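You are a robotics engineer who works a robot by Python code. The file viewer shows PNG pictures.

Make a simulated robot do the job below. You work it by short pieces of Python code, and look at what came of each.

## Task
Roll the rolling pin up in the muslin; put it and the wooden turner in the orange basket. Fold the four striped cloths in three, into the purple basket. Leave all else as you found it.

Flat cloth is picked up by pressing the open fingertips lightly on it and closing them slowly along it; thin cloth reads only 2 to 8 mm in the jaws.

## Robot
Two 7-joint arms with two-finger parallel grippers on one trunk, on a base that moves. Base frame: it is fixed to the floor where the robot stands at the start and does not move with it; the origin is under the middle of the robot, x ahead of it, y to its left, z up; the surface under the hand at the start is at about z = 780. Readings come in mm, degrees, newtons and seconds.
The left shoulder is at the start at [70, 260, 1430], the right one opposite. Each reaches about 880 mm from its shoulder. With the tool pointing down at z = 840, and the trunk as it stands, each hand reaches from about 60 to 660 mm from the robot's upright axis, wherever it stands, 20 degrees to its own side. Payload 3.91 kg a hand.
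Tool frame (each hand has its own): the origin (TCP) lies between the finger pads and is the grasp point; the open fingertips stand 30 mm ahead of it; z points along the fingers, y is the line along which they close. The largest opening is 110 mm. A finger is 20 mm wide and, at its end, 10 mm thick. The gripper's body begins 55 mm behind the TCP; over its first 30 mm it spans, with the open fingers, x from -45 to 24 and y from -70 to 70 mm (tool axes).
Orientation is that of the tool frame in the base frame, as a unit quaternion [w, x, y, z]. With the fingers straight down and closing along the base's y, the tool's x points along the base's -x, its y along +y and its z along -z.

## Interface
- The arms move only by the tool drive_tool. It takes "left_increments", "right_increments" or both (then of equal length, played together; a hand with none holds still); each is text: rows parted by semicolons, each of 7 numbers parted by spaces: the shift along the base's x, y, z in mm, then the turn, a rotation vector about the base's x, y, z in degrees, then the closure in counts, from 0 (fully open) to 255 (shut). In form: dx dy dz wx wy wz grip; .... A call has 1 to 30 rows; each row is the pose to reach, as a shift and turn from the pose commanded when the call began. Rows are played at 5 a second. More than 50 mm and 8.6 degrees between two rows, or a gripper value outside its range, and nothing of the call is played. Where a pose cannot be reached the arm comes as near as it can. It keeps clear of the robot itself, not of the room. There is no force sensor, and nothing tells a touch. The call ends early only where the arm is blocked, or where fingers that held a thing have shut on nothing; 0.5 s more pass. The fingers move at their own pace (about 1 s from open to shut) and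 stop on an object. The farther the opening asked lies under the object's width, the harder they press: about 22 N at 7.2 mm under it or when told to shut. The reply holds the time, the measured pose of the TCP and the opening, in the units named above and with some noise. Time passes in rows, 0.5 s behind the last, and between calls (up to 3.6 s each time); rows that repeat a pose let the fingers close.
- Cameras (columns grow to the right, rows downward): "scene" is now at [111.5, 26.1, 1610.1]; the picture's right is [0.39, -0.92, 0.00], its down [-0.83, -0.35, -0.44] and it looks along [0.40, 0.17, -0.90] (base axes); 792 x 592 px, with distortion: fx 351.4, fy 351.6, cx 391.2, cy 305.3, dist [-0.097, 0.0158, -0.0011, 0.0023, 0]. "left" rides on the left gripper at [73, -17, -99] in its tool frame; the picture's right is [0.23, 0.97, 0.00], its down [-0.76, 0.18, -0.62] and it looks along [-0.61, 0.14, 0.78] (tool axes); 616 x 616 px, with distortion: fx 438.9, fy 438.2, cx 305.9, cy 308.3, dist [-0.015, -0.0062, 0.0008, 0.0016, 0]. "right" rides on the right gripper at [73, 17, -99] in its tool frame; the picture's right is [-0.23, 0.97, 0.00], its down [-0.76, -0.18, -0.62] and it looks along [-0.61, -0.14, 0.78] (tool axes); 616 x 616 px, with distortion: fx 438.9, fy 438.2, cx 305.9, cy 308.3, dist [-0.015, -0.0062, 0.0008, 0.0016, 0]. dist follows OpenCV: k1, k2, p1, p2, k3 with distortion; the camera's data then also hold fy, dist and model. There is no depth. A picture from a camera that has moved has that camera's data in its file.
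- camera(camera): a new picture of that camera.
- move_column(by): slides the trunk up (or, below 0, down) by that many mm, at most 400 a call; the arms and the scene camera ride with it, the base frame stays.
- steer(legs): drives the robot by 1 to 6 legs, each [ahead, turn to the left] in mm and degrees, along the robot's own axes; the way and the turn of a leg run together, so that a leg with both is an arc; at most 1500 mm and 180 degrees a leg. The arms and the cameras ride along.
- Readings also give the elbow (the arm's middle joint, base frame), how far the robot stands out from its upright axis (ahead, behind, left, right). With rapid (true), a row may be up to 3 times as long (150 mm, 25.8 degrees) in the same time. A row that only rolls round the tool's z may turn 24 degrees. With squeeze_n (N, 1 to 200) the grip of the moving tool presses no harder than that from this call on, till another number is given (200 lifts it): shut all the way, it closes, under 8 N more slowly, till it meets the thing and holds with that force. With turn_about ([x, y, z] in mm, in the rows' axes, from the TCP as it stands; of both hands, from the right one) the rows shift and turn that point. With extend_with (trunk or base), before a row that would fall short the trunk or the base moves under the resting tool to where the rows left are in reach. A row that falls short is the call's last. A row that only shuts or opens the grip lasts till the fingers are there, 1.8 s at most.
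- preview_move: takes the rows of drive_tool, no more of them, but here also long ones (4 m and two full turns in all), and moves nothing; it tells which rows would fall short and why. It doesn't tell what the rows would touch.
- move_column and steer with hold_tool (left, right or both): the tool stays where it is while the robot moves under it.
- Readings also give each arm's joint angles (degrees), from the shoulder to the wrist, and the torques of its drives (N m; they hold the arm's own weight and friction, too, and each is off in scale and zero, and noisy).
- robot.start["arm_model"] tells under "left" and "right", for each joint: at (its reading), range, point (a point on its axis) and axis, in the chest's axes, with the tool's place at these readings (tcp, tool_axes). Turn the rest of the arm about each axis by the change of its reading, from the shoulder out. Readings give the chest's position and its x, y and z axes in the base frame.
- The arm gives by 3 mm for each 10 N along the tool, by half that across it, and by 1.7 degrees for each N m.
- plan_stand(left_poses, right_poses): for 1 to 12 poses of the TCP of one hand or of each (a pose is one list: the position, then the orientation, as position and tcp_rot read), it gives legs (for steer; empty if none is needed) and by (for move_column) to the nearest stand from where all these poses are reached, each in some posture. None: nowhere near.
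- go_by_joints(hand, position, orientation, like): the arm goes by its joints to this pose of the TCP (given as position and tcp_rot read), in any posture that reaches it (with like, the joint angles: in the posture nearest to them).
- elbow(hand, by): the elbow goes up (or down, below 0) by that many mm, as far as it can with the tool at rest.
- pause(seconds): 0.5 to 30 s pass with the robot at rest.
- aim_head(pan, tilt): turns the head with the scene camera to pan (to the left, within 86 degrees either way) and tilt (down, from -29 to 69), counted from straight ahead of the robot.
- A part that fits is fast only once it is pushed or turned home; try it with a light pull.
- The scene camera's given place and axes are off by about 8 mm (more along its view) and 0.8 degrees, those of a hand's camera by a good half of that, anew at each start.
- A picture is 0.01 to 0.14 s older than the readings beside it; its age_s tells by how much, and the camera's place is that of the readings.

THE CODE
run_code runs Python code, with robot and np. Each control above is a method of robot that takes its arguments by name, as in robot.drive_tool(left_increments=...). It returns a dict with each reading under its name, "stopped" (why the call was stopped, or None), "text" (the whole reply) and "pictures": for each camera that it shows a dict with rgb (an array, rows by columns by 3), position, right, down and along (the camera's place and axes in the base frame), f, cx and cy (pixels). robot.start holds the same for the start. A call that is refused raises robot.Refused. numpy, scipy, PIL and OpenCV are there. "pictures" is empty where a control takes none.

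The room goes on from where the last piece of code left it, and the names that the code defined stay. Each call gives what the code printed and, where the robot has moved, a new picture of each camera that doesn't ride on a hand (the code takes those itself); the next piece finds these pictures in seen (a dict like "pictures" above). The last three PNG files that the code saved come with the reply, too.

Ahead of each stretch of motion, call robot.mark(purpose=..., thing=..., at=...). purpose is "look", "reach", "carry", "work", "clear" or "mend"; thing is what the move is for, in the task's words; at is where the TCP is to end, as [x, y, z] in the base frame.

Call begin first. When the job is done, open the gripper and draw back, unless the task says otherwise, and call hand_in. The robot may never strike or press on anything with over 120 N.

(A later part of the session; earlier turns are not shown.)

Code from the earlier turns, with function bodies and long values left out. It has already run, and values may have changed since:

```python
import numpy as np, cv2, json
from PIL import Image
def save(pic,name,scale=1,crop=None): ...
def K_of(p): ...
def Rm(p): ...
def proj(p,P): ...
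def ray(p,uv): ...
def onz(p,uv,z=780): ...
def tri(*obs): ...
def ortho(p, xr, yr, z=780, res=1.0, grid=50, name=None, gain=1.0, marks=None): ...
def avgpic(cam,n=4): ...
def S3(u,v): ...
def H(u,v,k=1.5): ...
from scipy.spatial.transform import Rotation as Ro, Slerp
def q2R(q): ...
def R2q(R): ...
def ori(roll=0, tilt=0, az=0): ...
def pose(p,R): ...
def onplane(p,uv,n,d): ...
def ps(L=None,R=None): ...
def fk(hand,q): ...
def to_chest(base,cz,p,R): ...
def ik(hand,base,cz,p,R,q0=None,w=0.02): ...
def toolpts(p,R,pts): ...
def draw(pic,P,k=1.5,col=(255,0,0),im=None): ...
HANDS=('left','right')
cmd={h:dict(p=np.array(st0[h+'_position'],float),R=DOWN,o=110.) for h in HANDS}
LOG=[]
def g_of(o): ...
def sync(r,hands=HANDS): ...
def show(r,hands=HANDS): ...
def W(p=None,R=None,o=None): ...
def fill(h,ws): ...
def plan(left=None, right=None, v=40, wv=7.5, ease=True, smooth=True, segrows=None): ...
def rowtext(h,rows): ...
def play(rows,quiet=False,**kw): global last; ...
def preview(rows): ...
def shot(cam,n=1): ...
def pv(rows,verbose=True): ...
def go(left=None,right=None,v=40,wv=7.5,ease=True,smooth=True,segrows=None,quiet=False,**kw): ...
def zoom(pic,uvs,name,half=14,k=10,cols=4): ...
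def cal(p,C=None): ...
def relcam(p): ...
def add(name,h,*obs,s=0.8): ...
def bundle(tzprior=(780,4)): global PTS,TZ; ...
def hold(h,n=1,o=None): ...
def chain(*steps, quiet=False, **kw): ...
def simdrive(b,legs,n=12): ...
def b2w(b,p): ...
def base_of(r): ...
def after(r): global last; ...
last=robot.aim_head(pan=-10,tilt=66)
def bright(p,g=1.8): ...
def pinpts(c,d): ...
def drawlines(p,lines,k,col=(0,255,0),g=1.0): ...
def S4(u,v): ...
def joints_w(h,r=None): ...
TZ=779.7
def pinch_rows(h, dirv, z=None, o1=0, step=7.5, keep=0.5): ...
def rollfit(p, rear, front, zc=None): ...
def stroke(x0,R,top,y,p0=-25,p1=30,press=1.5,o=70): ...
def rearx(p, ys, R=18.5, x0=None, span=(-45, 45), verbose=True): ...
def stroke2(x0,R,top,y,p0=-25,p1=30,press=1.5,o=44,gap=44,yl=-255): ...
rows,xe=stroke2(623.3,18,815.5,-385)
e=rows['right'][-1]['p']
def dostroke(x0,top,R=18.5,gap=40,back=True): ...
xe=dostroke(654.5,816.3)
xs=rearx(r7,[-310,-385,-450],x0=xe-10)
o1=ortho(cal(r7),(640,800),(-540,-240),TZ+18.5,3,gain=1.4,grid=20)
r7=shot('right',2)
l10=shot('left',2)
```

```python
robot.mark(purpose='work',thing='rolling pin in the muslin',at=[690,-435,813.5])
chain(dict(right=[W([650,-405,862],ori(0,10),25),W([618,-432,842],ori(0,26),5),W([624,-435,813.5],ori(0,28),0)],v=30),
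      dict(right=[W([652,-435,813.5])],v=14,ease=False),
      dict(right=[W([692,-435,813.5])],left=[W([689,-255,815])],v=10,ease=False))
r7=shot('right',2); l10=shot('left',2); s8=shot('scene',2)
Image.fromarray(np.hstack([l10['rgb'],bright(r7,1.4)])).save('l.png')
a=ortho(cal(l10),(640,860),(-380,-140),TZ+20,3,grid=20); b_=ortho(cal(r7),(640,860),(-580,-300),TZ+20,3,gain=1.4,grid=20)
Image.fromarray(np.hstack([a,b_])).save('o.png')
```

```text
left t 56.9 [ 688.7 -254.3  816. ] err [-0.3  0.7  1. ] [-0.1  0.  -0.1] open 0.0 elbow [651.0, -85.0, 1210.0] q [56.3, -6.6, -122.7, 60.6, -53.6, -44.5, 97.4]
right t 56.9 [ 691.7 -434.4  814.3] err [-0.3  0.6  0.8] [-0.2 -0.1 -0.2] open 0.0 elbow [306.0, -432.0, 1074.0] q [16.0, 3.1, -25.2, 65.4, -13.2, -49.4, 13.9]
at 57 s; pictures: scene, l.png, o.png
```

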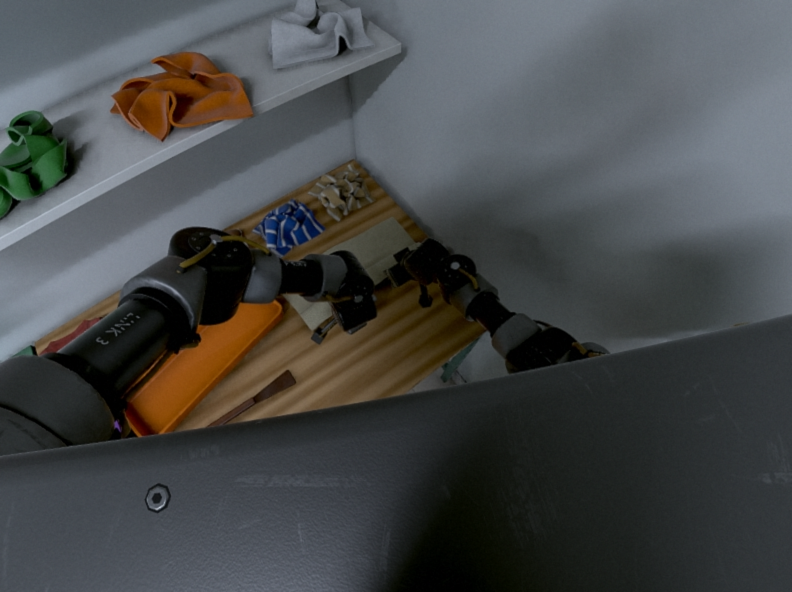

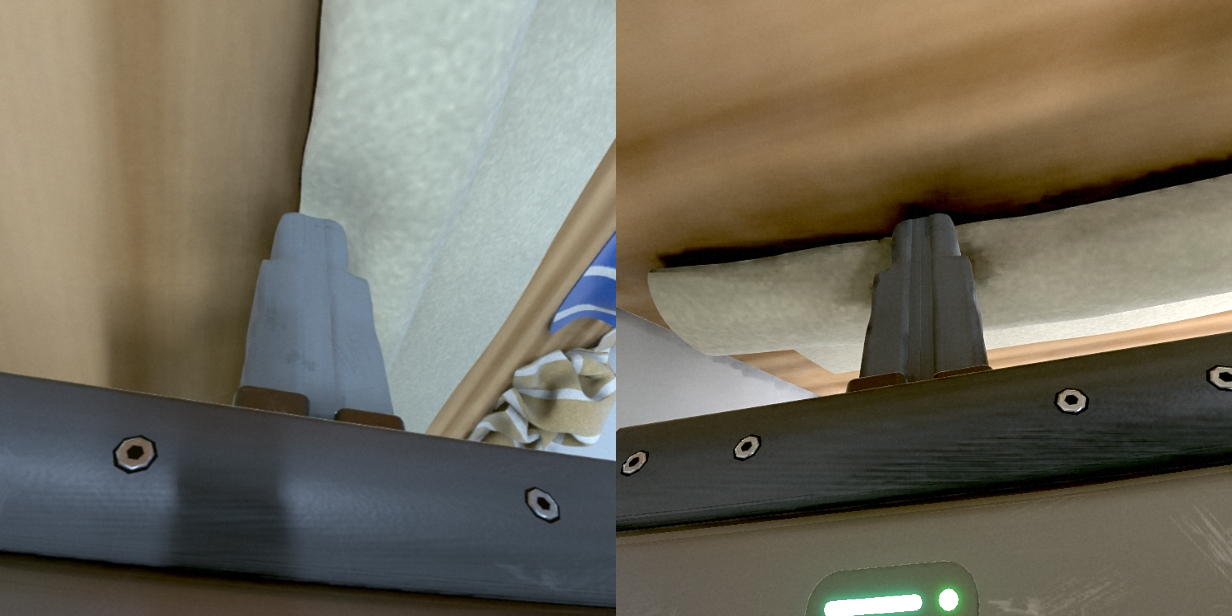

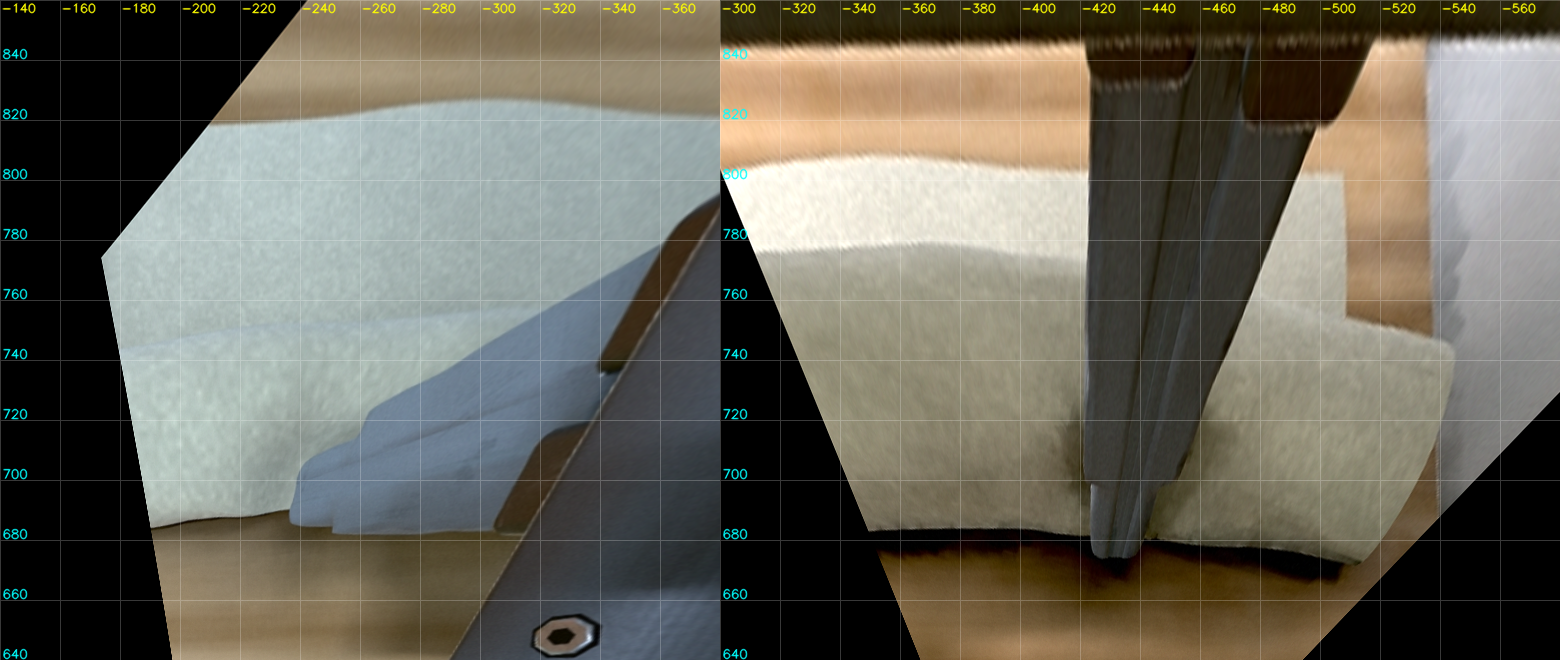

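```python
robot.mark(purpose='work',thing='rolling pin in the muslin',at=[722,-435,815])
go(right=[W([722,-435,815.5])],left=[W([719,-255,817])],v=10,ease=False)
r8=shot('right',3); l11=shot('left',3)
def hp(p,crop):
    g=cv2.cvtColor(p['rgb'],cv2.COLOR_RGB2GRAY).astype(float)[crop[1]:crop[3],crop[0]:crop[2]]
    d=cv2.GaussianBlur(g,(0,0),1.0)/(cv2.GaussianBlur(g,(0,0),9)+1)
    return cv2.resize(np.clip(128+(d-1)*1500,0,255).astype(np.uint8),None,fx=1.4,fy=1.4)
Image.fromarray(np.hstack([l11['rgb'],bright(r8,1.4)])).save('l.png')
Image.fromarray(np.vstack([np.hstack([hp(l10,(250,0,616,300)),hp(l11,(250,0,616,300))]),np.hstack([hp(r7,(250,120,616,400)),hp(r8,(250,120,616,400))])])).save('o.png')
```

```text
left t 58.2 [ 718.9 -254.8  817.4] err [-0.1  0.2  0.4] [-0.1  0.  -0.1] open 0.0 elbow [659.0, -82.0, 1216.0] q [57.5, -5.7, -122.9, 57.4, -50.6, -41.2, 93.0]
right t 58.2 [ 721.3 -433.8  816. ] err [-0.7  1.2  0.5] [-0.2 -0.1 -0.2] open 0.0 elbow [340.0, -429.0, 1087.0] q [20.7, 0.8, -25.5, 58.0, -12.5, -47.5, 13.2]
at 58 s; pictures: scene, l.png, o.png
```

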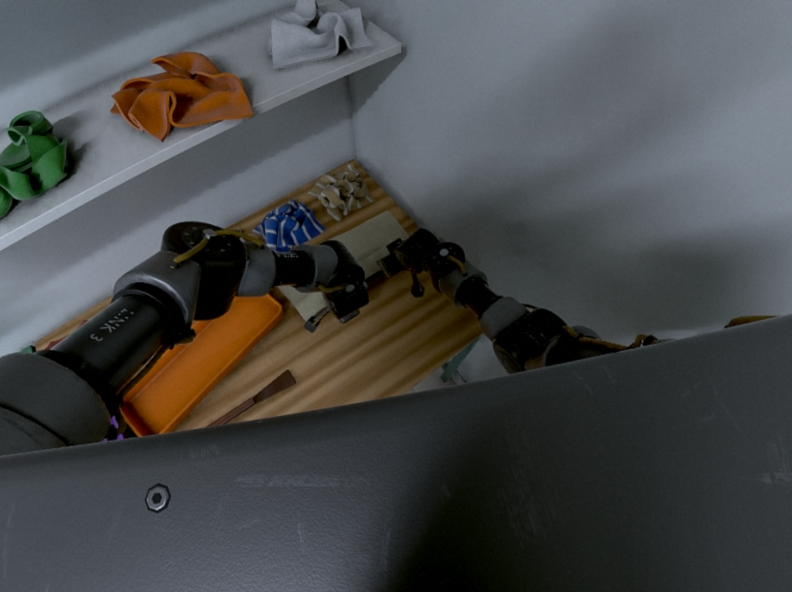

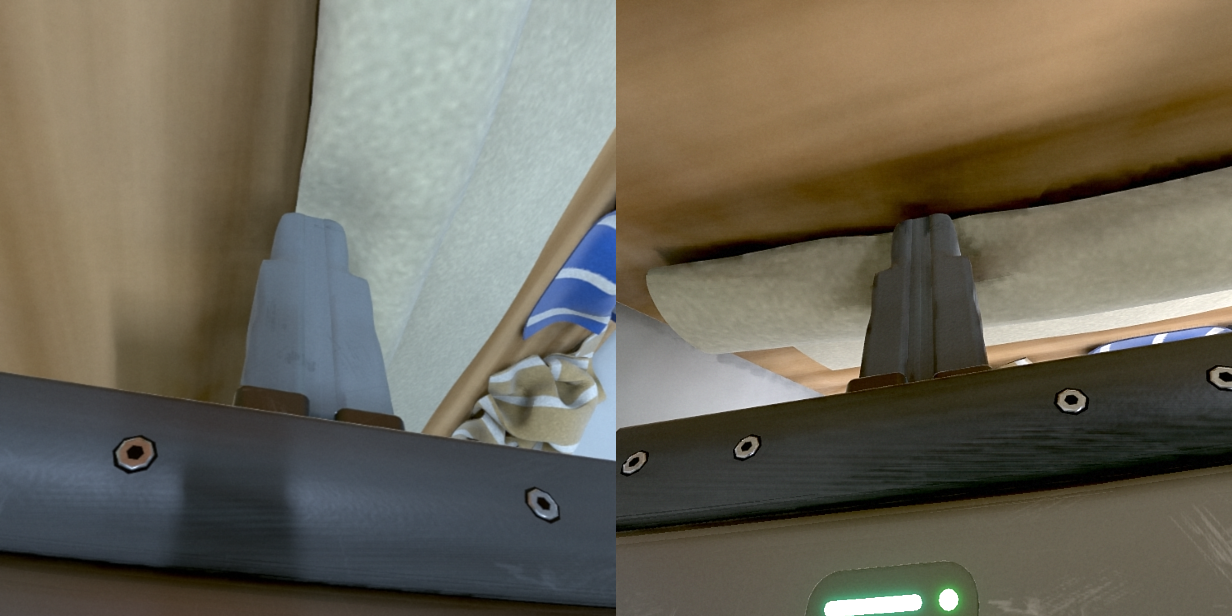

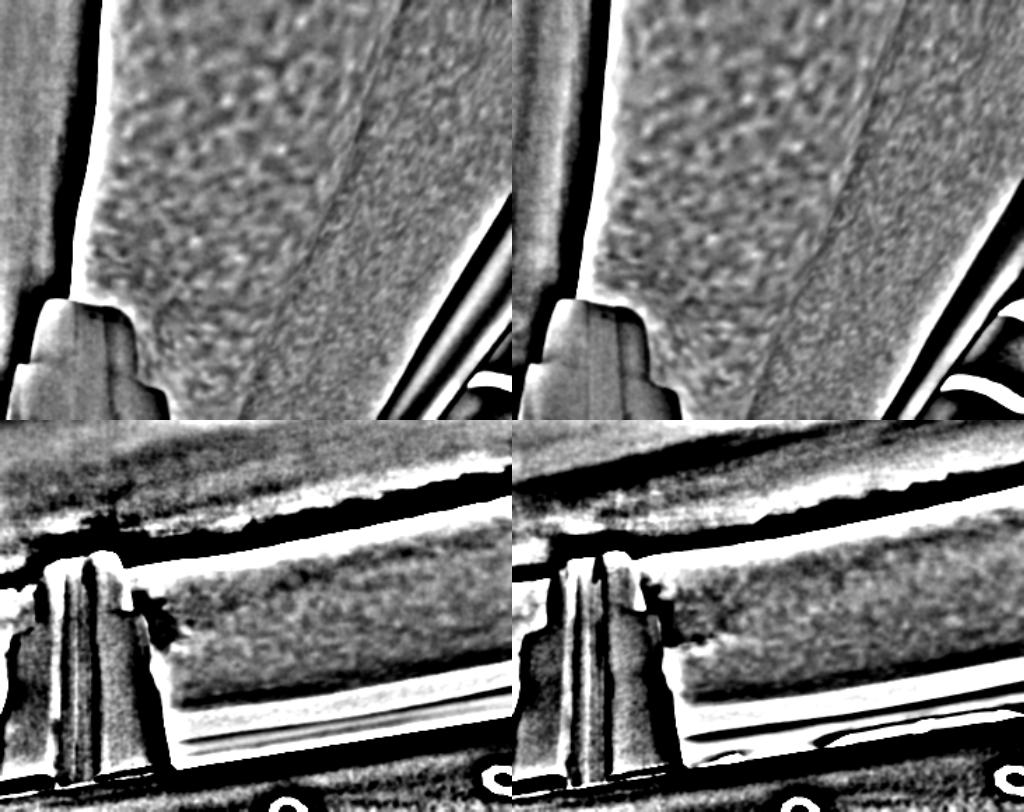

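```python
keep={h:dict(cmd[h]) for h in HANDS}
robot.mark(purpose='work',thing='rolling pin in the muslin',at=[722,-435,815])
after(robot.steer(legs=[[46,11]],hold_tool='both'))
after(robot.move_column(by=-110,hold_tool='both'))
print(LOG[-1])
s8=shot('scene',3); r8=shot('right',2); l11=shot('left',2)
ortho(cal(s8),(600,1150),(-620,-50),TZ,2,name='o.png',gain=1.8)
ortho(cal(l11),(680,1000),(-480,-140),TZ+1,3,name='o2.png',grid=20)
```

```text
None base [ 278.1 -119.9  -13.4] 1430.8 [279.8, -118.2, -13.4] out [530.0, 280.0, 330.0, 380.0]
left t 60.9 [ 718.8 -254.2  817.3] err [0. 0. 0.] [0. 0. 0.] open 0.0 elbow [650.0, -72.0, 1208.0] q [54.4, -15.7, -125.1, 53.4, -50.4, -42.5, 88.2]
right t 60.9 [ 722.2 -434.1  816.3] err [0. 0. 0.] [0. 0. 0.] open 0.0 elbow [334.0, -457.0, 1060.0] q [5.1, 9.8, -17.7, 79.9, -13.3, -52.9, 18.8]
None base [ 278.5 -120.   -13.4] 1321.0 [279.8, -118.2, -13.4] out [530.0, 280.0, 330.0, 340.0]
left t 63.0 [ 719.2 -254.6  817.9] err [0. 0. 0.] [0. 0. 0.] open 0.0 elbow [697.0, -62.0, 1154.0] q [64.6, -12.0, -113.0, 75.2, -75.0, -46.9, 106.5]
right t 63.0 [ 722.4 -434.7  816.2] err [0. 0. 0.] [0. 0. 0.] open 0.0 elbow [333.0, -424.0, 946.0] q [3.6, 3.7, -3.2, 100.5, -31.7, -73.8, 23.2]
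t: 63.0
left_position: [719.2, -254.6, 817.9]
left_tcp_rot: [0.172, 0.684, 0.688, 0.171]
left_opening: 0.0
left_joint angles: [64.6, -12.0, -113.0, 75.2, -75.0, -46.9, 106.5]
left_joint torques: [26.44, -4.21, 5.85, 0.69, -0.26, -0.27, -0.16]
left_elbow: [697.0, -62.0, 1154.0]
right_position: [722.4, -434.7, 816.2]
right_tcp_rot: [0.241, -0.002, 0.971, 0.001]
right_opening: 0.0
right_joint angles: [3.6, 3.7, -3.2, 100.5, -31.7, -73.8, 23.2]
right_joint torques: [9.87, 0.58, 0.59, 7.78, 0.56, 0.5, 0.17]
right_elbow: [333.0, -424.0, 946.0]
trunk travel left (down, up): [-831.0, 109.0]
robot x, y, heading: [279.8, -118.2, -13.4]
stands out: [530.0, 280.0, 330.0, 340.0]
chest position: [278.5, -120.0, 1321.0]
chest axes: [[0.9726, -0.2325, -0.0002], [0.2325, 0.9726, 0.0001], [0.0002, -0.0002, 1.0]]
head pan, tilt: [-10.1, 65.9]
at 63 s; pictures: scene, o.png, o2.png
```

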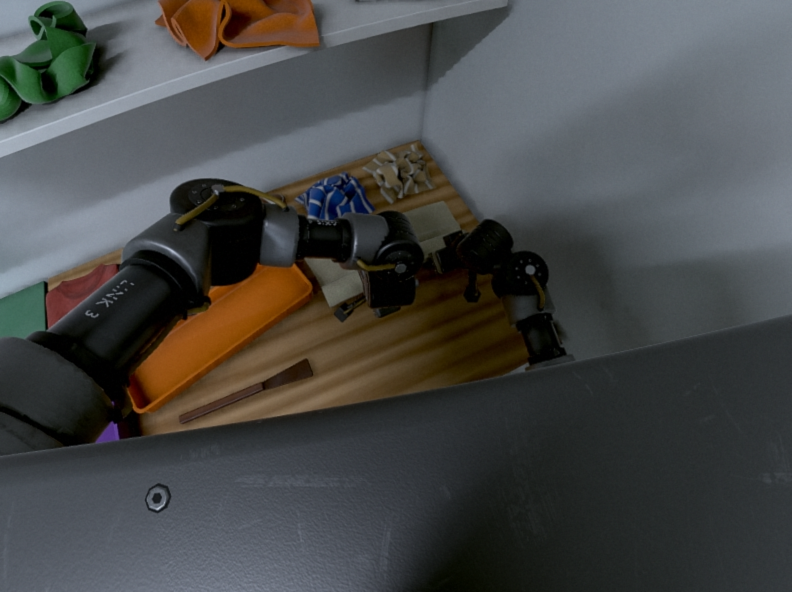

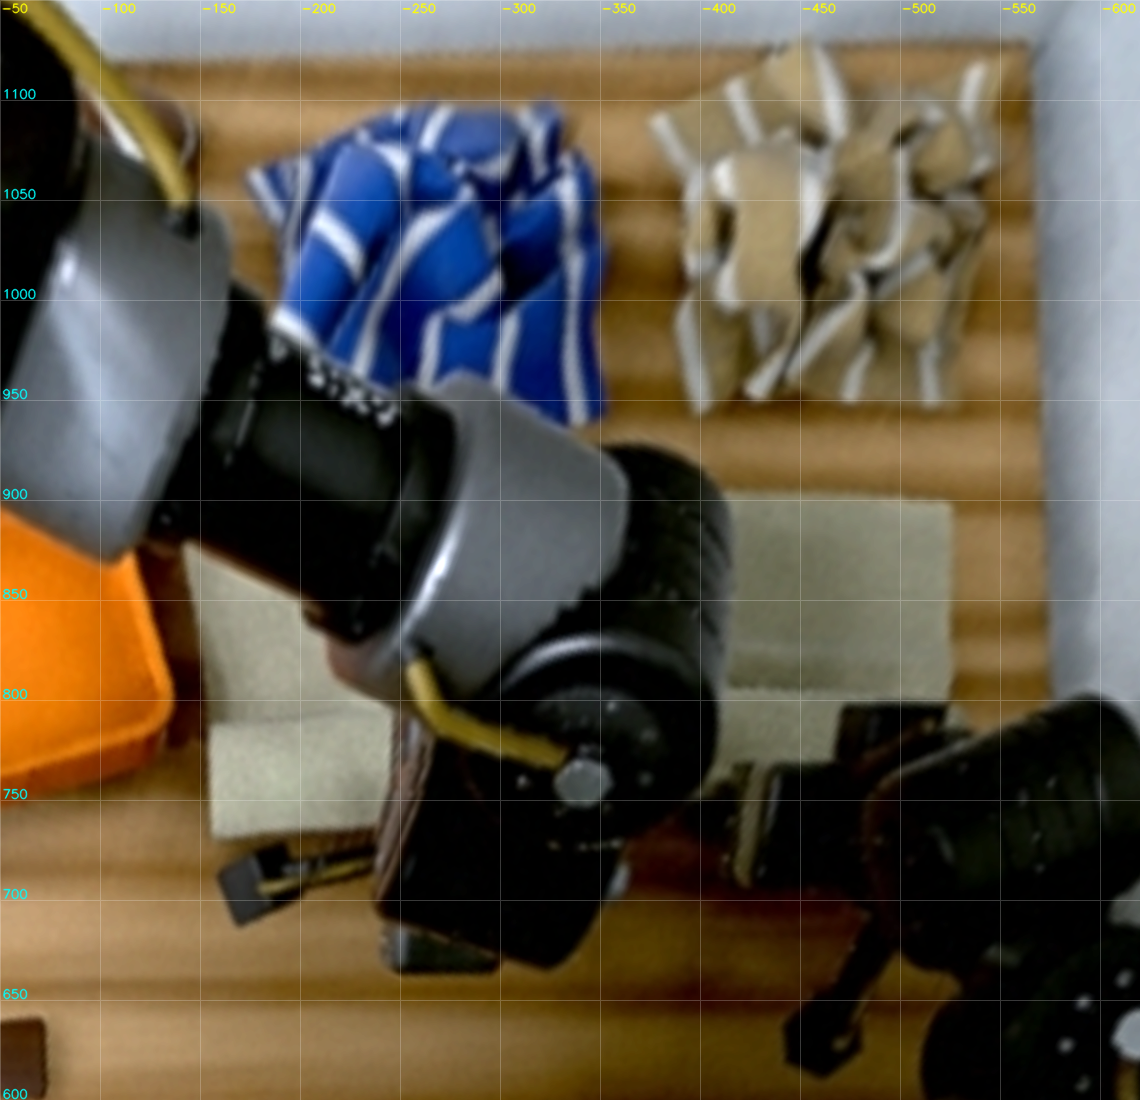

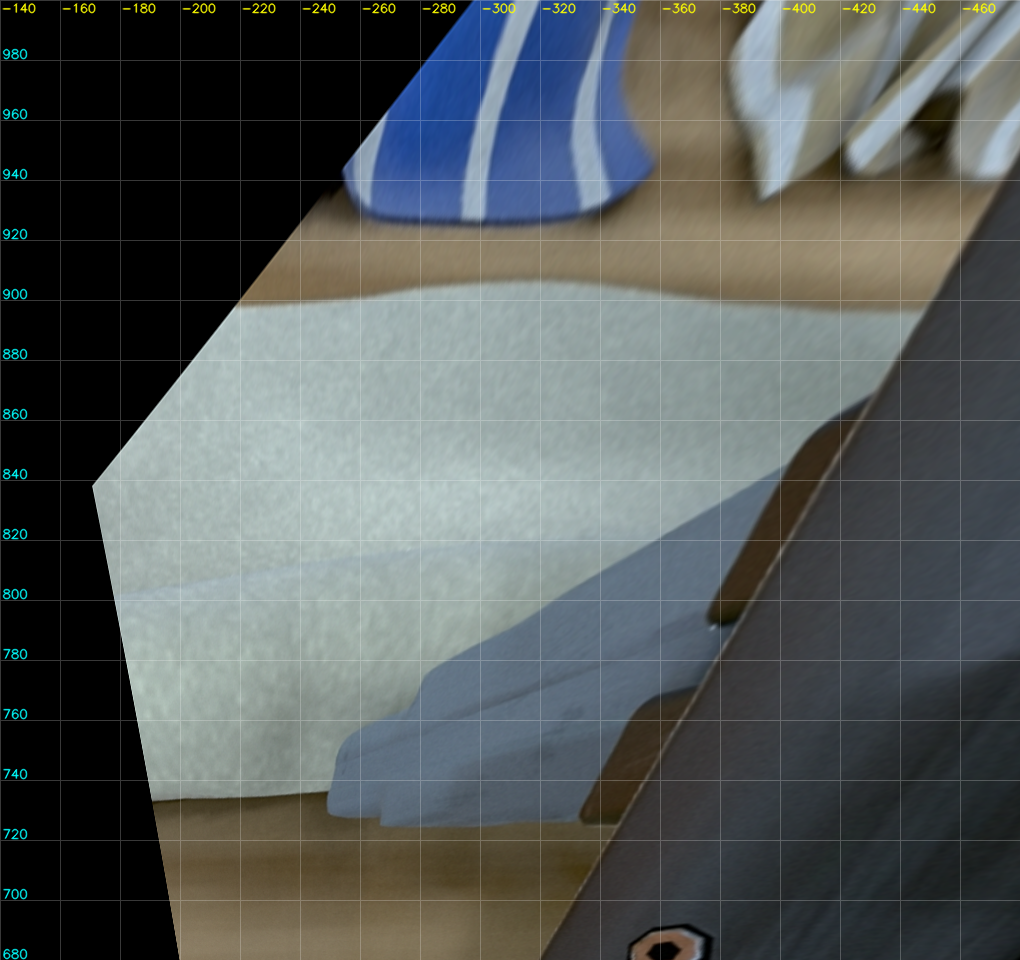

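```python
for h in HANDS: cmd[h]=keep[h]
def strokeseq(x0,n,top0,R0,dtop=0.5,gap=43,y=-385,o=60):
    steps=[]; xc=x0
    for i in range(n):
        top=top0+dtop*i; R=R0+dtop*i/2
        rows,xe=stroke2(xc,R,top,y,gap=gap,o=o); e=rows['right'][-1]['p']
        steps.append(('rows',rows))
        lf=rows['left'][-1]
        ret=[dict(p=e+[7,0,7],R=ori(0),o=o),dict(p=np.array([xe+3,y,top+40]),R=ori(0),o=o),dict(p=np.array([xe-18,y,top+35]),R=ori(0),o=o)]
        steps.append(('rows',{'right':ret,'left':[dict(lf)]*3})); xc=xe
    return steps,xc
hook=[dict(right=[W([716,-425,850],ori(0,22),15),W([760,-395,868],ori(0,8),45),W([797,-385,850],ori(0),60),W([797,-385,818])],v=30),
      dict(right=[W([700,-385,818])],left=[W([624,-255,815.5])],v=20)]
steps,xe=strokeseq(668,4,819,20)
print(xe)
rows=chain(*hook,dry=True)
rows=chain(*hook,dict(right=[W([706,-385,860]),W([650,-385,856])],v=25),*steps,dry=True)
```

```text
826.2343837206458
13 rows: right hand would fall short: row 13 (row 13: the arm would meet the robot's body; short by 6.0 mm and 0.0 degrees; another posture of the arm reaches the last pose; with extend_with the robot looks for a place from which the rows are in reach)
62 rows: right hand would fall short: row 7, 8, 9, 10, 11, 12, 13, 14, 15, 16, 17, 18, 19, 20, 21, 22, 25 (row 7: the arm would meet the robot's body; short by 14.0 mm and 0.0 degrees; another posture of the arm reaches the last pose; with extend_with the robot looks for a place from which the rows are in reach)
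at 63 s; pictures: scene
```

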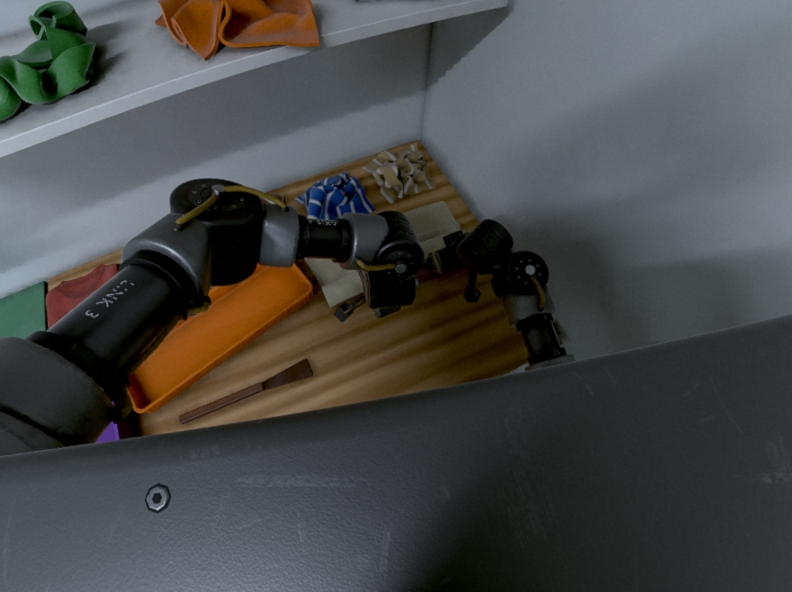

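```python
TT=18
def stroke2(x0,R,top,y,p0=-32,p1=30,press=1.3,o=60,gap=43,yl=-255,t=TT):
    zc=top-R; pts=[]; tr=np.radians(t); a=np.array([np.sin(tr),-np.cos(tr)]); u=np.array([np.cos(tr),np.sin(tr)])
    def at(xc,ph,s_):
        c=np.array([xc+(R-press)*np.sin(ph),zc+(R-press)*np.cos(ph)]); q=c-(10-s_)*u-30*a; pts.append((q[0],q[1],xc))
    P0=np.radians(p0); at(x0,P0,0); x1=x0+R*(-tr-P0)
    for s_ in (0,6.7,13.3,20): at(x1+s_,-tr,s_)
    for ph in np.linspace(-tr,np.radians(p1),4)[1:]: at(x1+20+R*(ph+tr),ph,20)
    return {'right':[dict(p=np.array([x,y,z]),R=ori(0,t),o=o) for x,z,_ in pts],'left':[dict(p=np.array([xc-gap,yl,816.]),R=ori(-90,28),o=0) for _,_,xc in pts]},pts[-1][2]
def strokeseq(x0,n,top0,R0,dtop=0.5,gap=43,y=-385,o=60,ret_last=True):
    steps=[]; xc=x0
    for i in range(n):
        top=top0+dtop*i; R=R0+dtop*i/2
        rows,xe=stroke2(xc,R,top,y,gap=gap,o=o); e=rows['right'][-1]['p']; s_=rows['right'][0]['p']+[xe-xc,0,0]
        steps.append(('rows',rows)); lf=rows['left'][-1]; Rr=ori(0,TT)
        ret=[dict(p=e+[7,0,7],R=Rr,o=o),dict(p=np.array([(e[0]+s_[0])/2+3,y,top+42]),R=Rr,o=o),dict(p=s_+[-2,0,12],R=Rr,o=o)]
        if i<n-1 or ret_last: steps.append(('rows',{'right':ret,'left':[dict(lf)]*3}))
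        xc=xe
    return steps,xc
hook=[dict(right=[W([712,-425,852],ori(0,24),15),W([762,-395,870],ori(0,TT),45),W([803,-385,848],o=60),W([805,-385,818])],v=30),
      dict(right=[W([786,-385,818])],v=20,ease=False),
      dict(right=[W([694,-385,818])],left=[W([622,-255,816])],v=20)]
steps,xe=strokeseq(668,4,819,20); print(xe,[r['p'].round(1).tolist() for r in steps[0][1]['right']])
rows=chain(*hook,dict(right=[W([700,-385,862]),W([640,-385,858])],v=25),*steps,dry=True)
assert pv(rows,False)
robot.mark(purpose='mend',thing='rolling pin in the muslin',at=[694,-385,818])
chain(*hook,dict(right=[W([703,-385,835]),W([690,-385,866]),W([640,-385,860])],v=25))
r8=shot('right',2); l11=shot('left',2); print(rearx(r8,[-310,-385,-450],R=20,x0=655))
Image.fromarray(np.hstack([l11['rgb'],bright(r8,1.4)])).save('l.png')
a=ortho(cal(l11),(600,860),(-380,-140),TZ+20,2.6,grid=20); b_=ortho(cal(r8),(600,860),(-560,-240),TZ+20,2.6,gain=1.4,grid=20)
Image.fromarray(np.hstack([a,b_])).save('o.png')
```

```text
836.1914871032735 [[639.3, -385.0, 840.3], [648.3, -385.0, 842.2], [661.4, -385.0, 844.3], [674.3, -385.0, 846.3], [687.3, -385.0, 848.4], [698.1, -385.0, 849.3], [708.8, -385.0, 848.8], [719.2, -385.0, 846.8]]
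64 rows: every row is in reach
left t 69.9 [ 622.4 -254.6  816.4] err [0.4 0.4 0.4] [-0.1  0.   0.3] open 0.0 elbow [556.0, 46.0, 979.0] q [23.9, -0.8, -73.1, 92.5, -33.3, -99.9, 28.7]
right t 69.9 [ 640.6 -384.6  861.2] err [0.6 0.4 1.2] [0.1 0.1 0.2] open 60.2 elbow [290.0, -360.0, 942.0] q [-5.0, -3.9, -6.5, 119.0, -15.2, -96.9, 6.6]
[np.float64(677.9), np.float64(635.4), np.float64(632.7)]
at 70 s; pictures: scene, l.png, o.png
```

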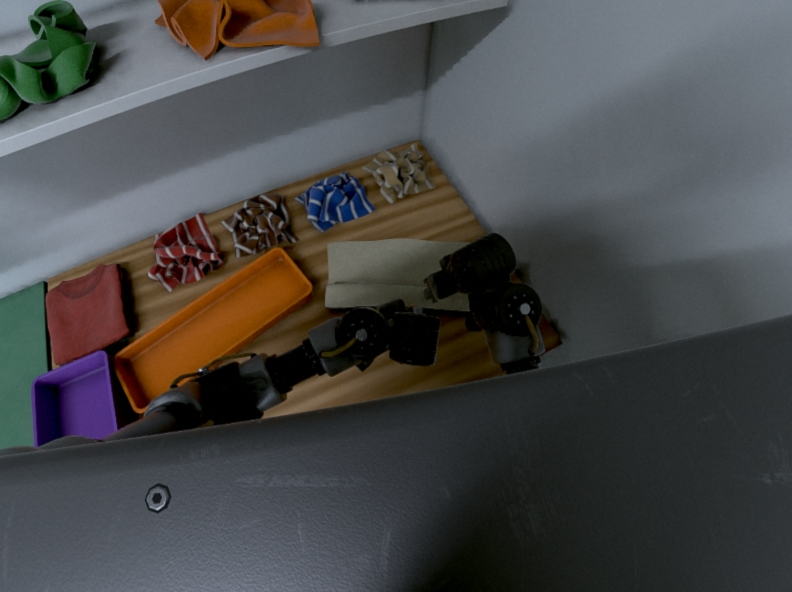

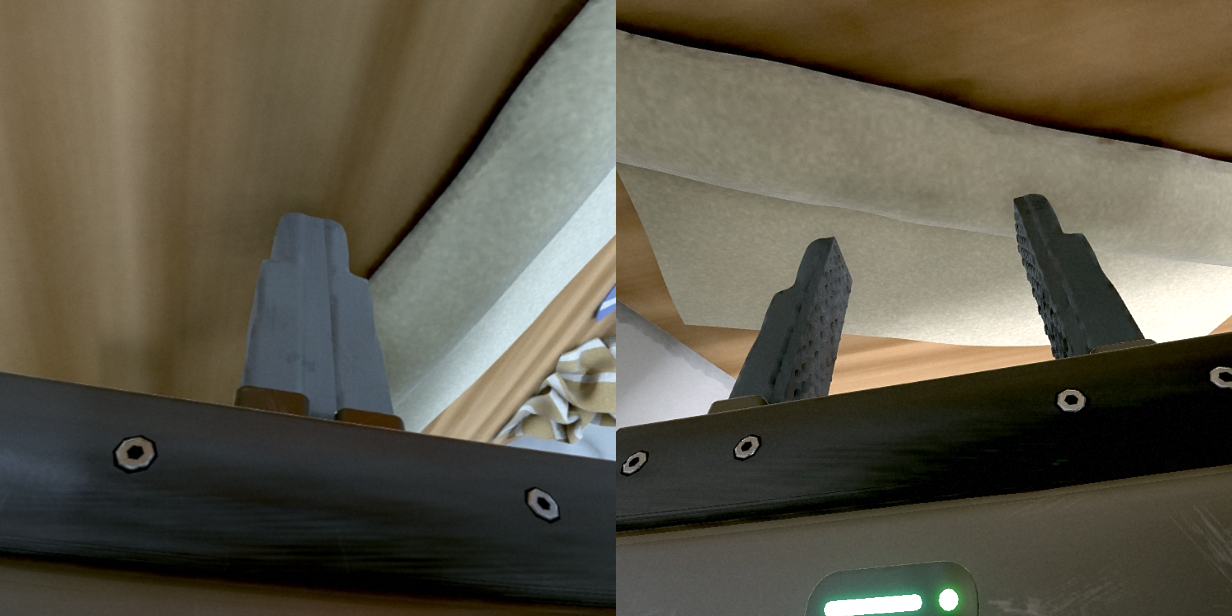

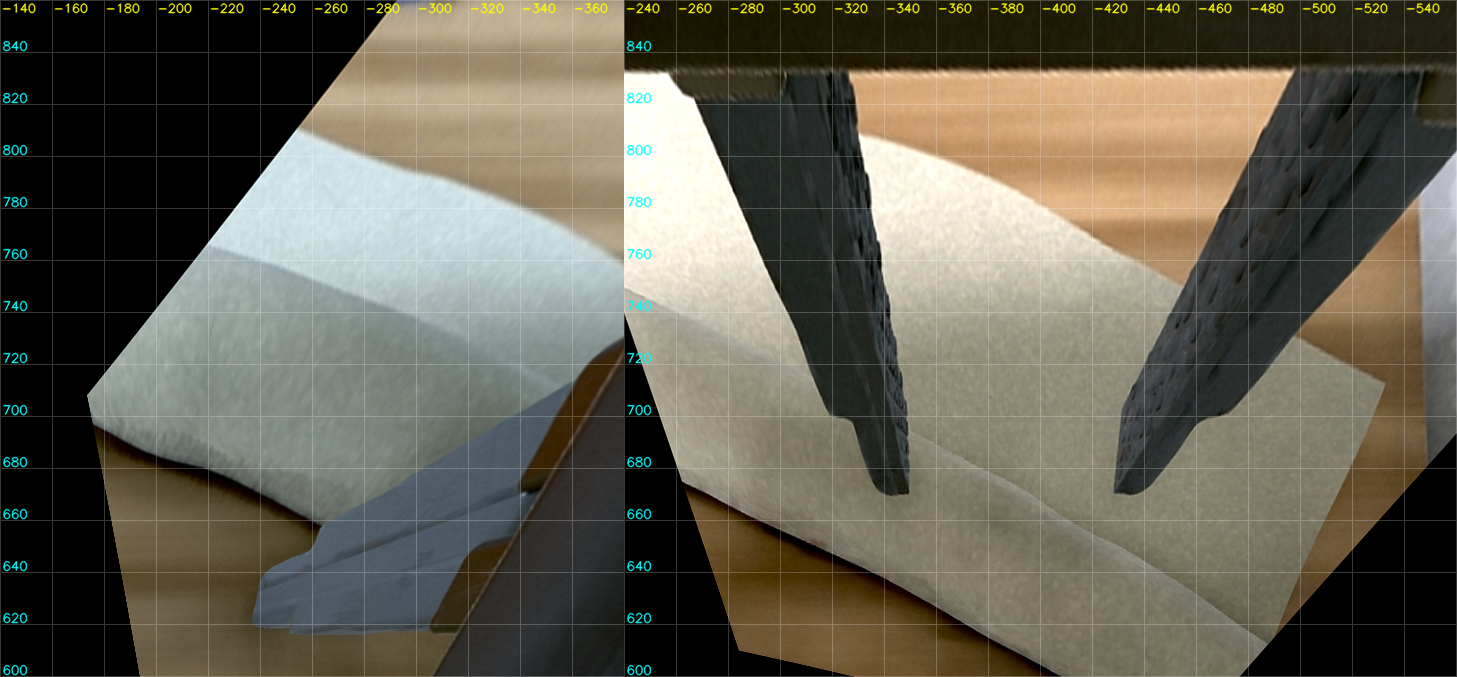

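```python
def orthor(p,org,az,ur,vr,z,res=2.0,grid=20,gain=1.0,name=None):
    # like ortho, in a frame at org turned by az
    Rz=Ro.from_euler('z',-az,degrees=True); q=dict(cal(p)); o=np.array([org[0],org[1],0.])
    q['position']=Rz.apply(q['position']-o)
    for k in ('right','down','along'): q[k]=Rz.apply(q[k])
    return ortho(q,ur,vr,z,res,grid,name,gain)
s9=shot('scene',4); r8=shot('right',3); l11=shot('left',3)
org=(650,-335); AZ=-25
orthor(s9,org,AZ,(-80,220),(-280,260),TZ+1,2.5,gain=1.8,name='o.png')
a=orthor(r8,org,AZ,(-60,120),(-200,140),TZ+21,3.5,gain=1.3); b_=orthor(l11,org,AZ,(-60,120),(-120,220),TZ+21,3.5)
Image.fromarray(np.vstack([a,b_])).save('o2.png')
print(cal(r8)['position'],cal(l11)['position'])
```

```text
[ 536.94108236 -369.62996757  935.84034855] [ 565.67297367 -185.4991057   888.31199883]
at 70 s; pictures: o.png, o2.png
```

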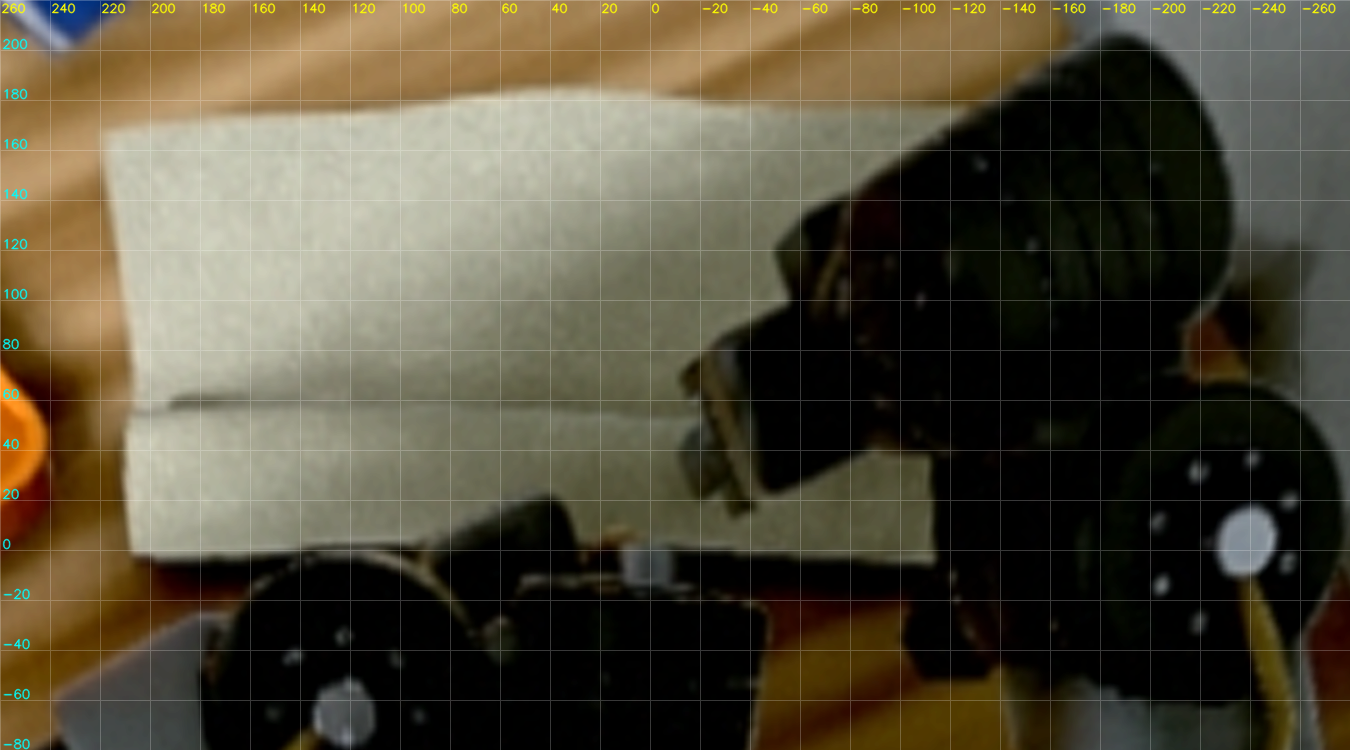

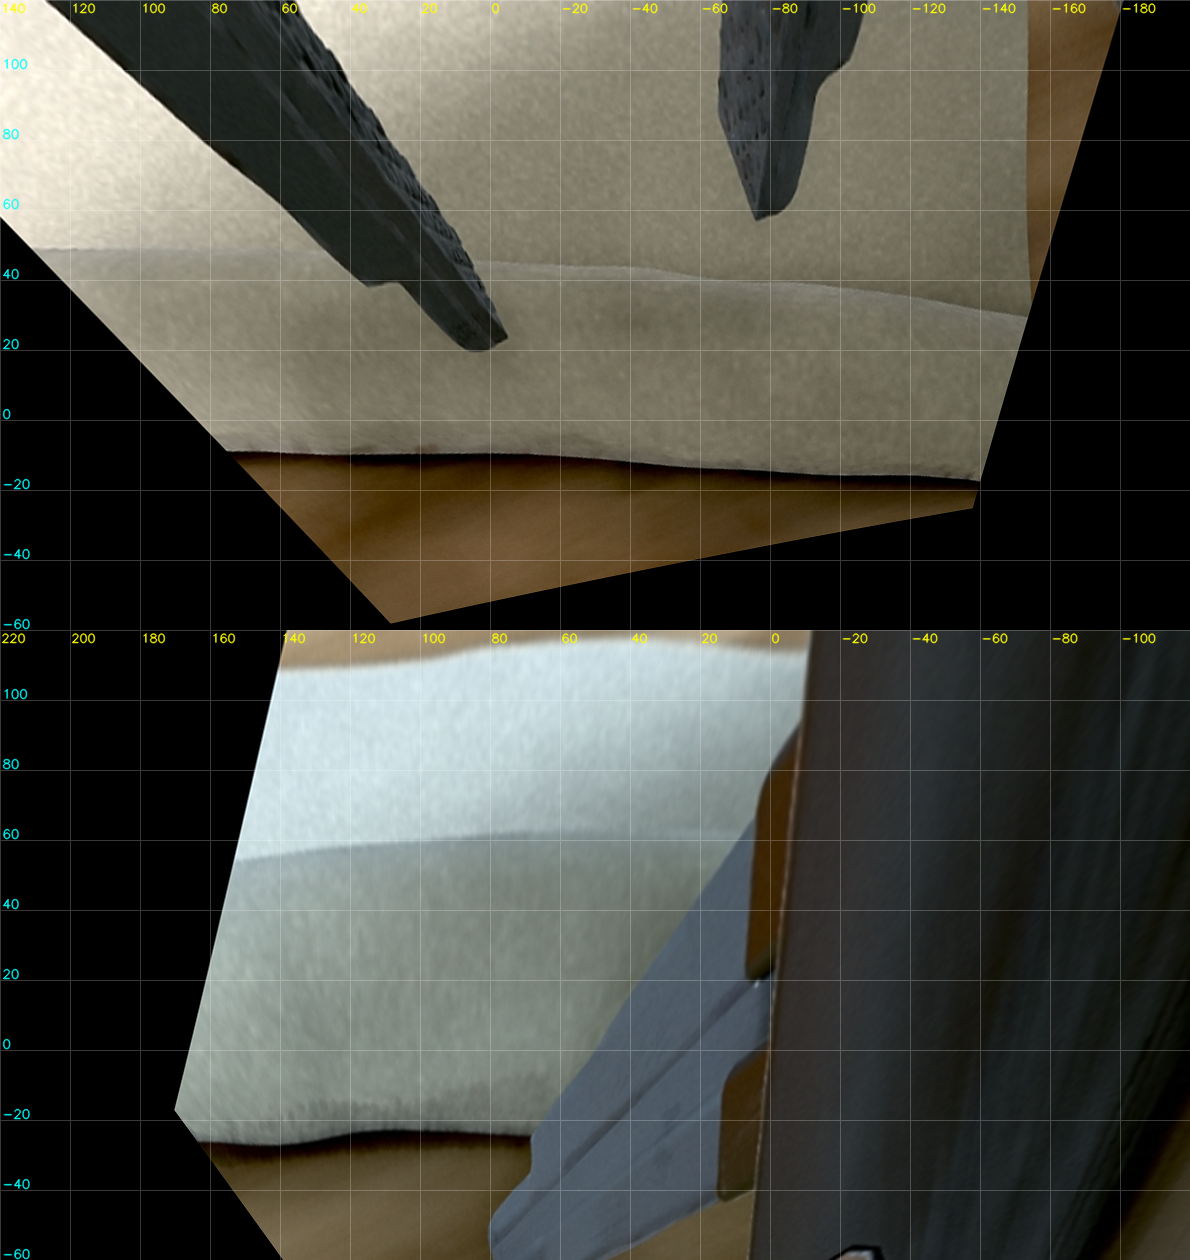

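```python
AZ=-25.5; RZ=Ro.from_euler('z',AZ,degrees=True); ORG=np.array([650,-335,0.])
def L2W(p): return ORG+RZ.apply(np.array(p,float))
def tow(step):
    return ('rows',{h:[dict(p=L2W(r['p']),R=RZ*r['R'],o=r['o']) for r in rs] for h,rs in step[1].items()})
def strokeseq(x0,n,top0,R0,dtop=0.5,gap=43,y=-5,yl=120,o=60,first_ret=False):
    steps=[]; xc=x0; Rr=ori(0,TT)
    for i in range(n):
        top=top0+dtop*i; R=R0+dtop*i/2
        rows,xe=stroke2(xc,R,top,y,gap=gap,o=o,yl=yl); s_=rows['right'][0]['p']
        if i>0 or first_ret:
            e=prev['right'][-1]['p'] if i>0 else RZ.inv().apply(cmd['right']['p']-ORG)
            ret=[dict(p=e+[7,0,7],R=Rr,o=o),dict(p=np.array([(e[0]+s_[0])/2+3,y,top+42]),R=Rr,o=o),dict(p=s_+[-2,0,12],R=Rr,o=o)]
            steps.append(tow(('rows',{'right':ret,'left':[dict(rows['left'][0])]*3})))
        steps.append(tow(('rows',rows))); prev=rows; xc=xe
    return steps,xc
steps,xe=strokeseq(18,2,818,19.3); print(xe)
f=steps[0][1]; pr=f['right'][0]; pl=f['left'][0]
appr=dict(right=[W(pr['p']+RZ.apply([-2,0,14]),pr['R'],60)],left=[W(pl['p']+RZ.apply([-14,0,0]),pl['R'])],v=30)
robot.mark(purpose='work',thing='rolling pin in the muslin',at=steps[-1][1]['right'][-1]['p'].round().tolist())
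chain(appr,*steps)
s9=shot('scene',2); r8=shot('right',2); l11=shot('left',2)
Image.fromarray(np.hstack([l11['rgb'],bright(r8,1.4)])).save('l.png')
orthor(s9,org,AZ,(0,240),(-260,260),TZ+1,2.2,gain=1.8,name='o.png')
orthor(r8,org,AZ,(40,200),(-200,160),TZ+21,3,gain=1.3,name='o2.png')
```

```text
100.03974569278743
left t 75.2 [ 752.7 -250.7  816. ] err [-0.4  0.5  0. ] [-0.1 -0.1  0.4] open 0.0 elbow [633.0, 78.0, 1018.0] q [35.3, 6.6, -66.5, 84.9, -42.6, -72.4, 8.2]
right t 75.2 [ 747.1 -385.6  847.2] err [0.5 1.  0.8] [-0.   0.2  0.2] open 60.2 elbow [401.0, -431.0, 961.0] q [14.3, 3.9, -22.8, 97.2, -13.4, -94.4, 47.7]
at 75 s; pictures: scene, l.png, o.png, o2.png
```

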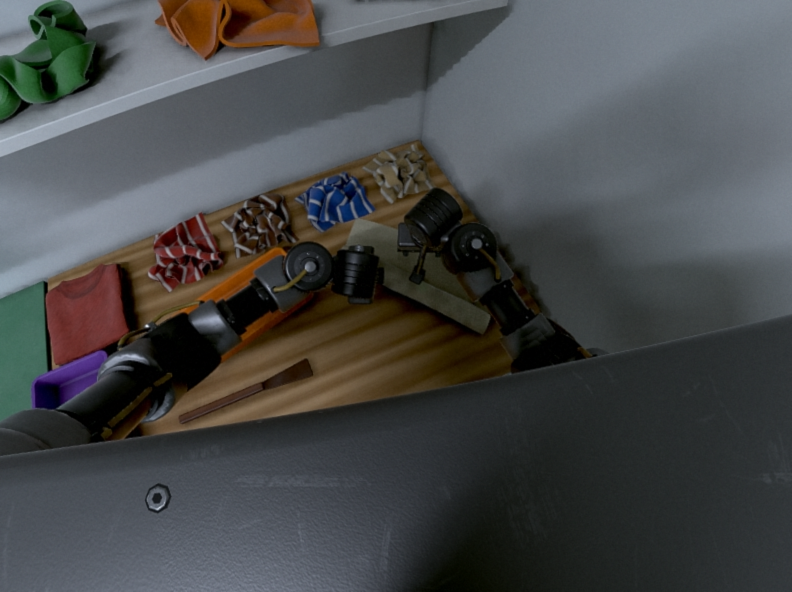

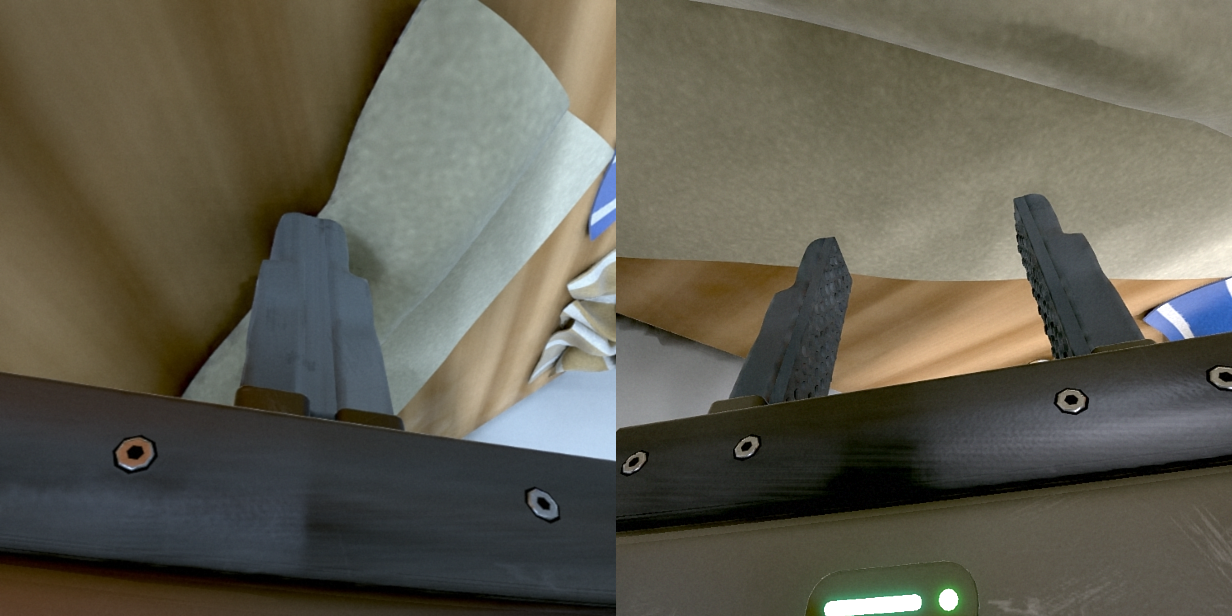

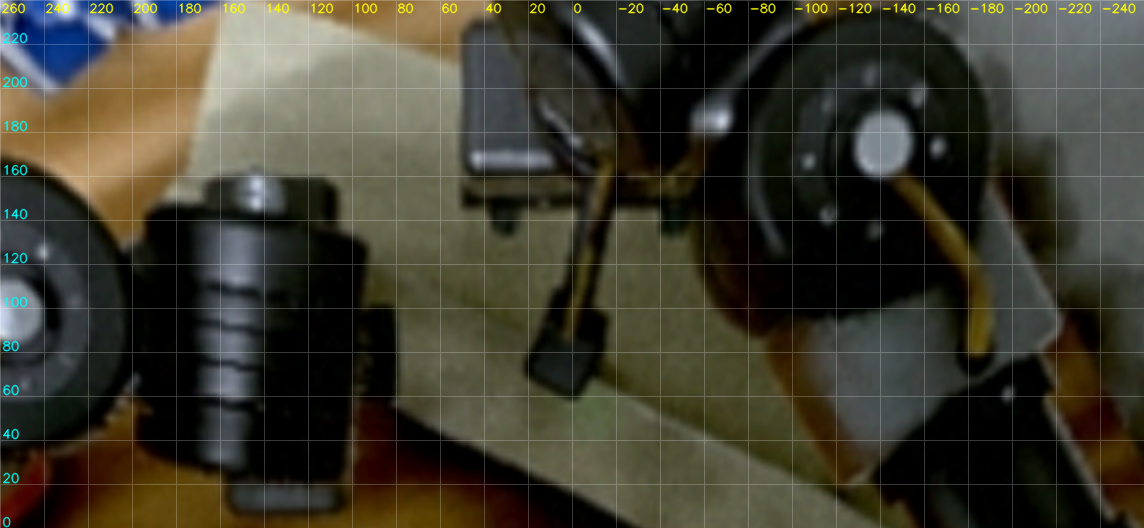

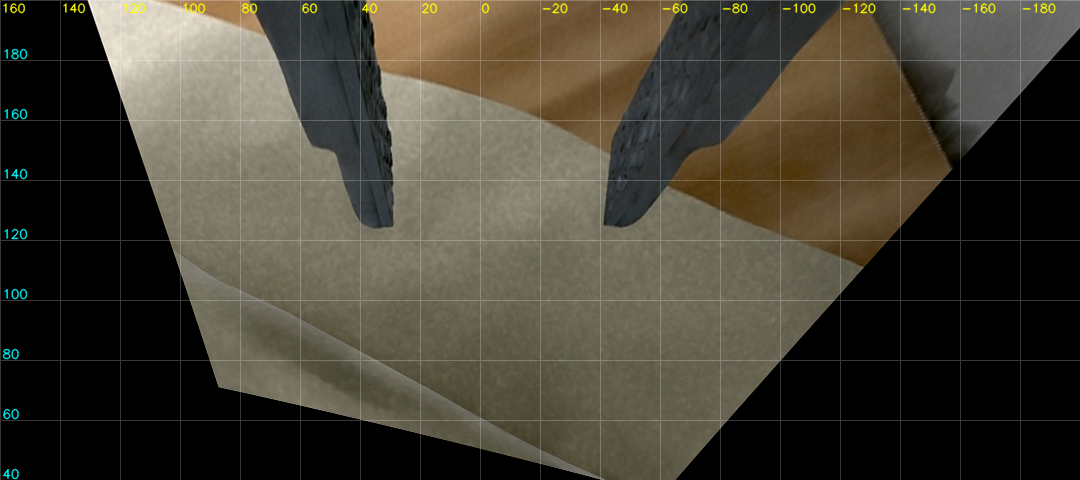

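```python
s9=shot('scene',4); l11=shot('left',3); r8=shot('right',3)
org=(660,-360); AZ=-49
orthor(s9,org,AZ,(-80,220),(-260,260),TZ+1,2.5,gain=1.8,name='o.png')
a=orthor(l11,org,AZ,(-60,200),(-40,240),TZ+1,2.6); b_=orthor(r8,org,AZ,(-60,200),(-140,180),TZ+1,2.6,gain=1.3)
Image.fromarray(np.hstack([a,b_])).save('o2.png')
Rz=Ro.from_euler('z',-AZ,degrees=True)
for p in (s9,l11,r8): print(Rz.apply(cal(p)['position']-[org[0],org[1],0]).round(1))
```

```text
[-331.2  -73.6 1492.1]
[-101.8  182.3  887.9]
[-24.3  22.  922. ]
at 75 s; pictures: o.png, o2.png
```

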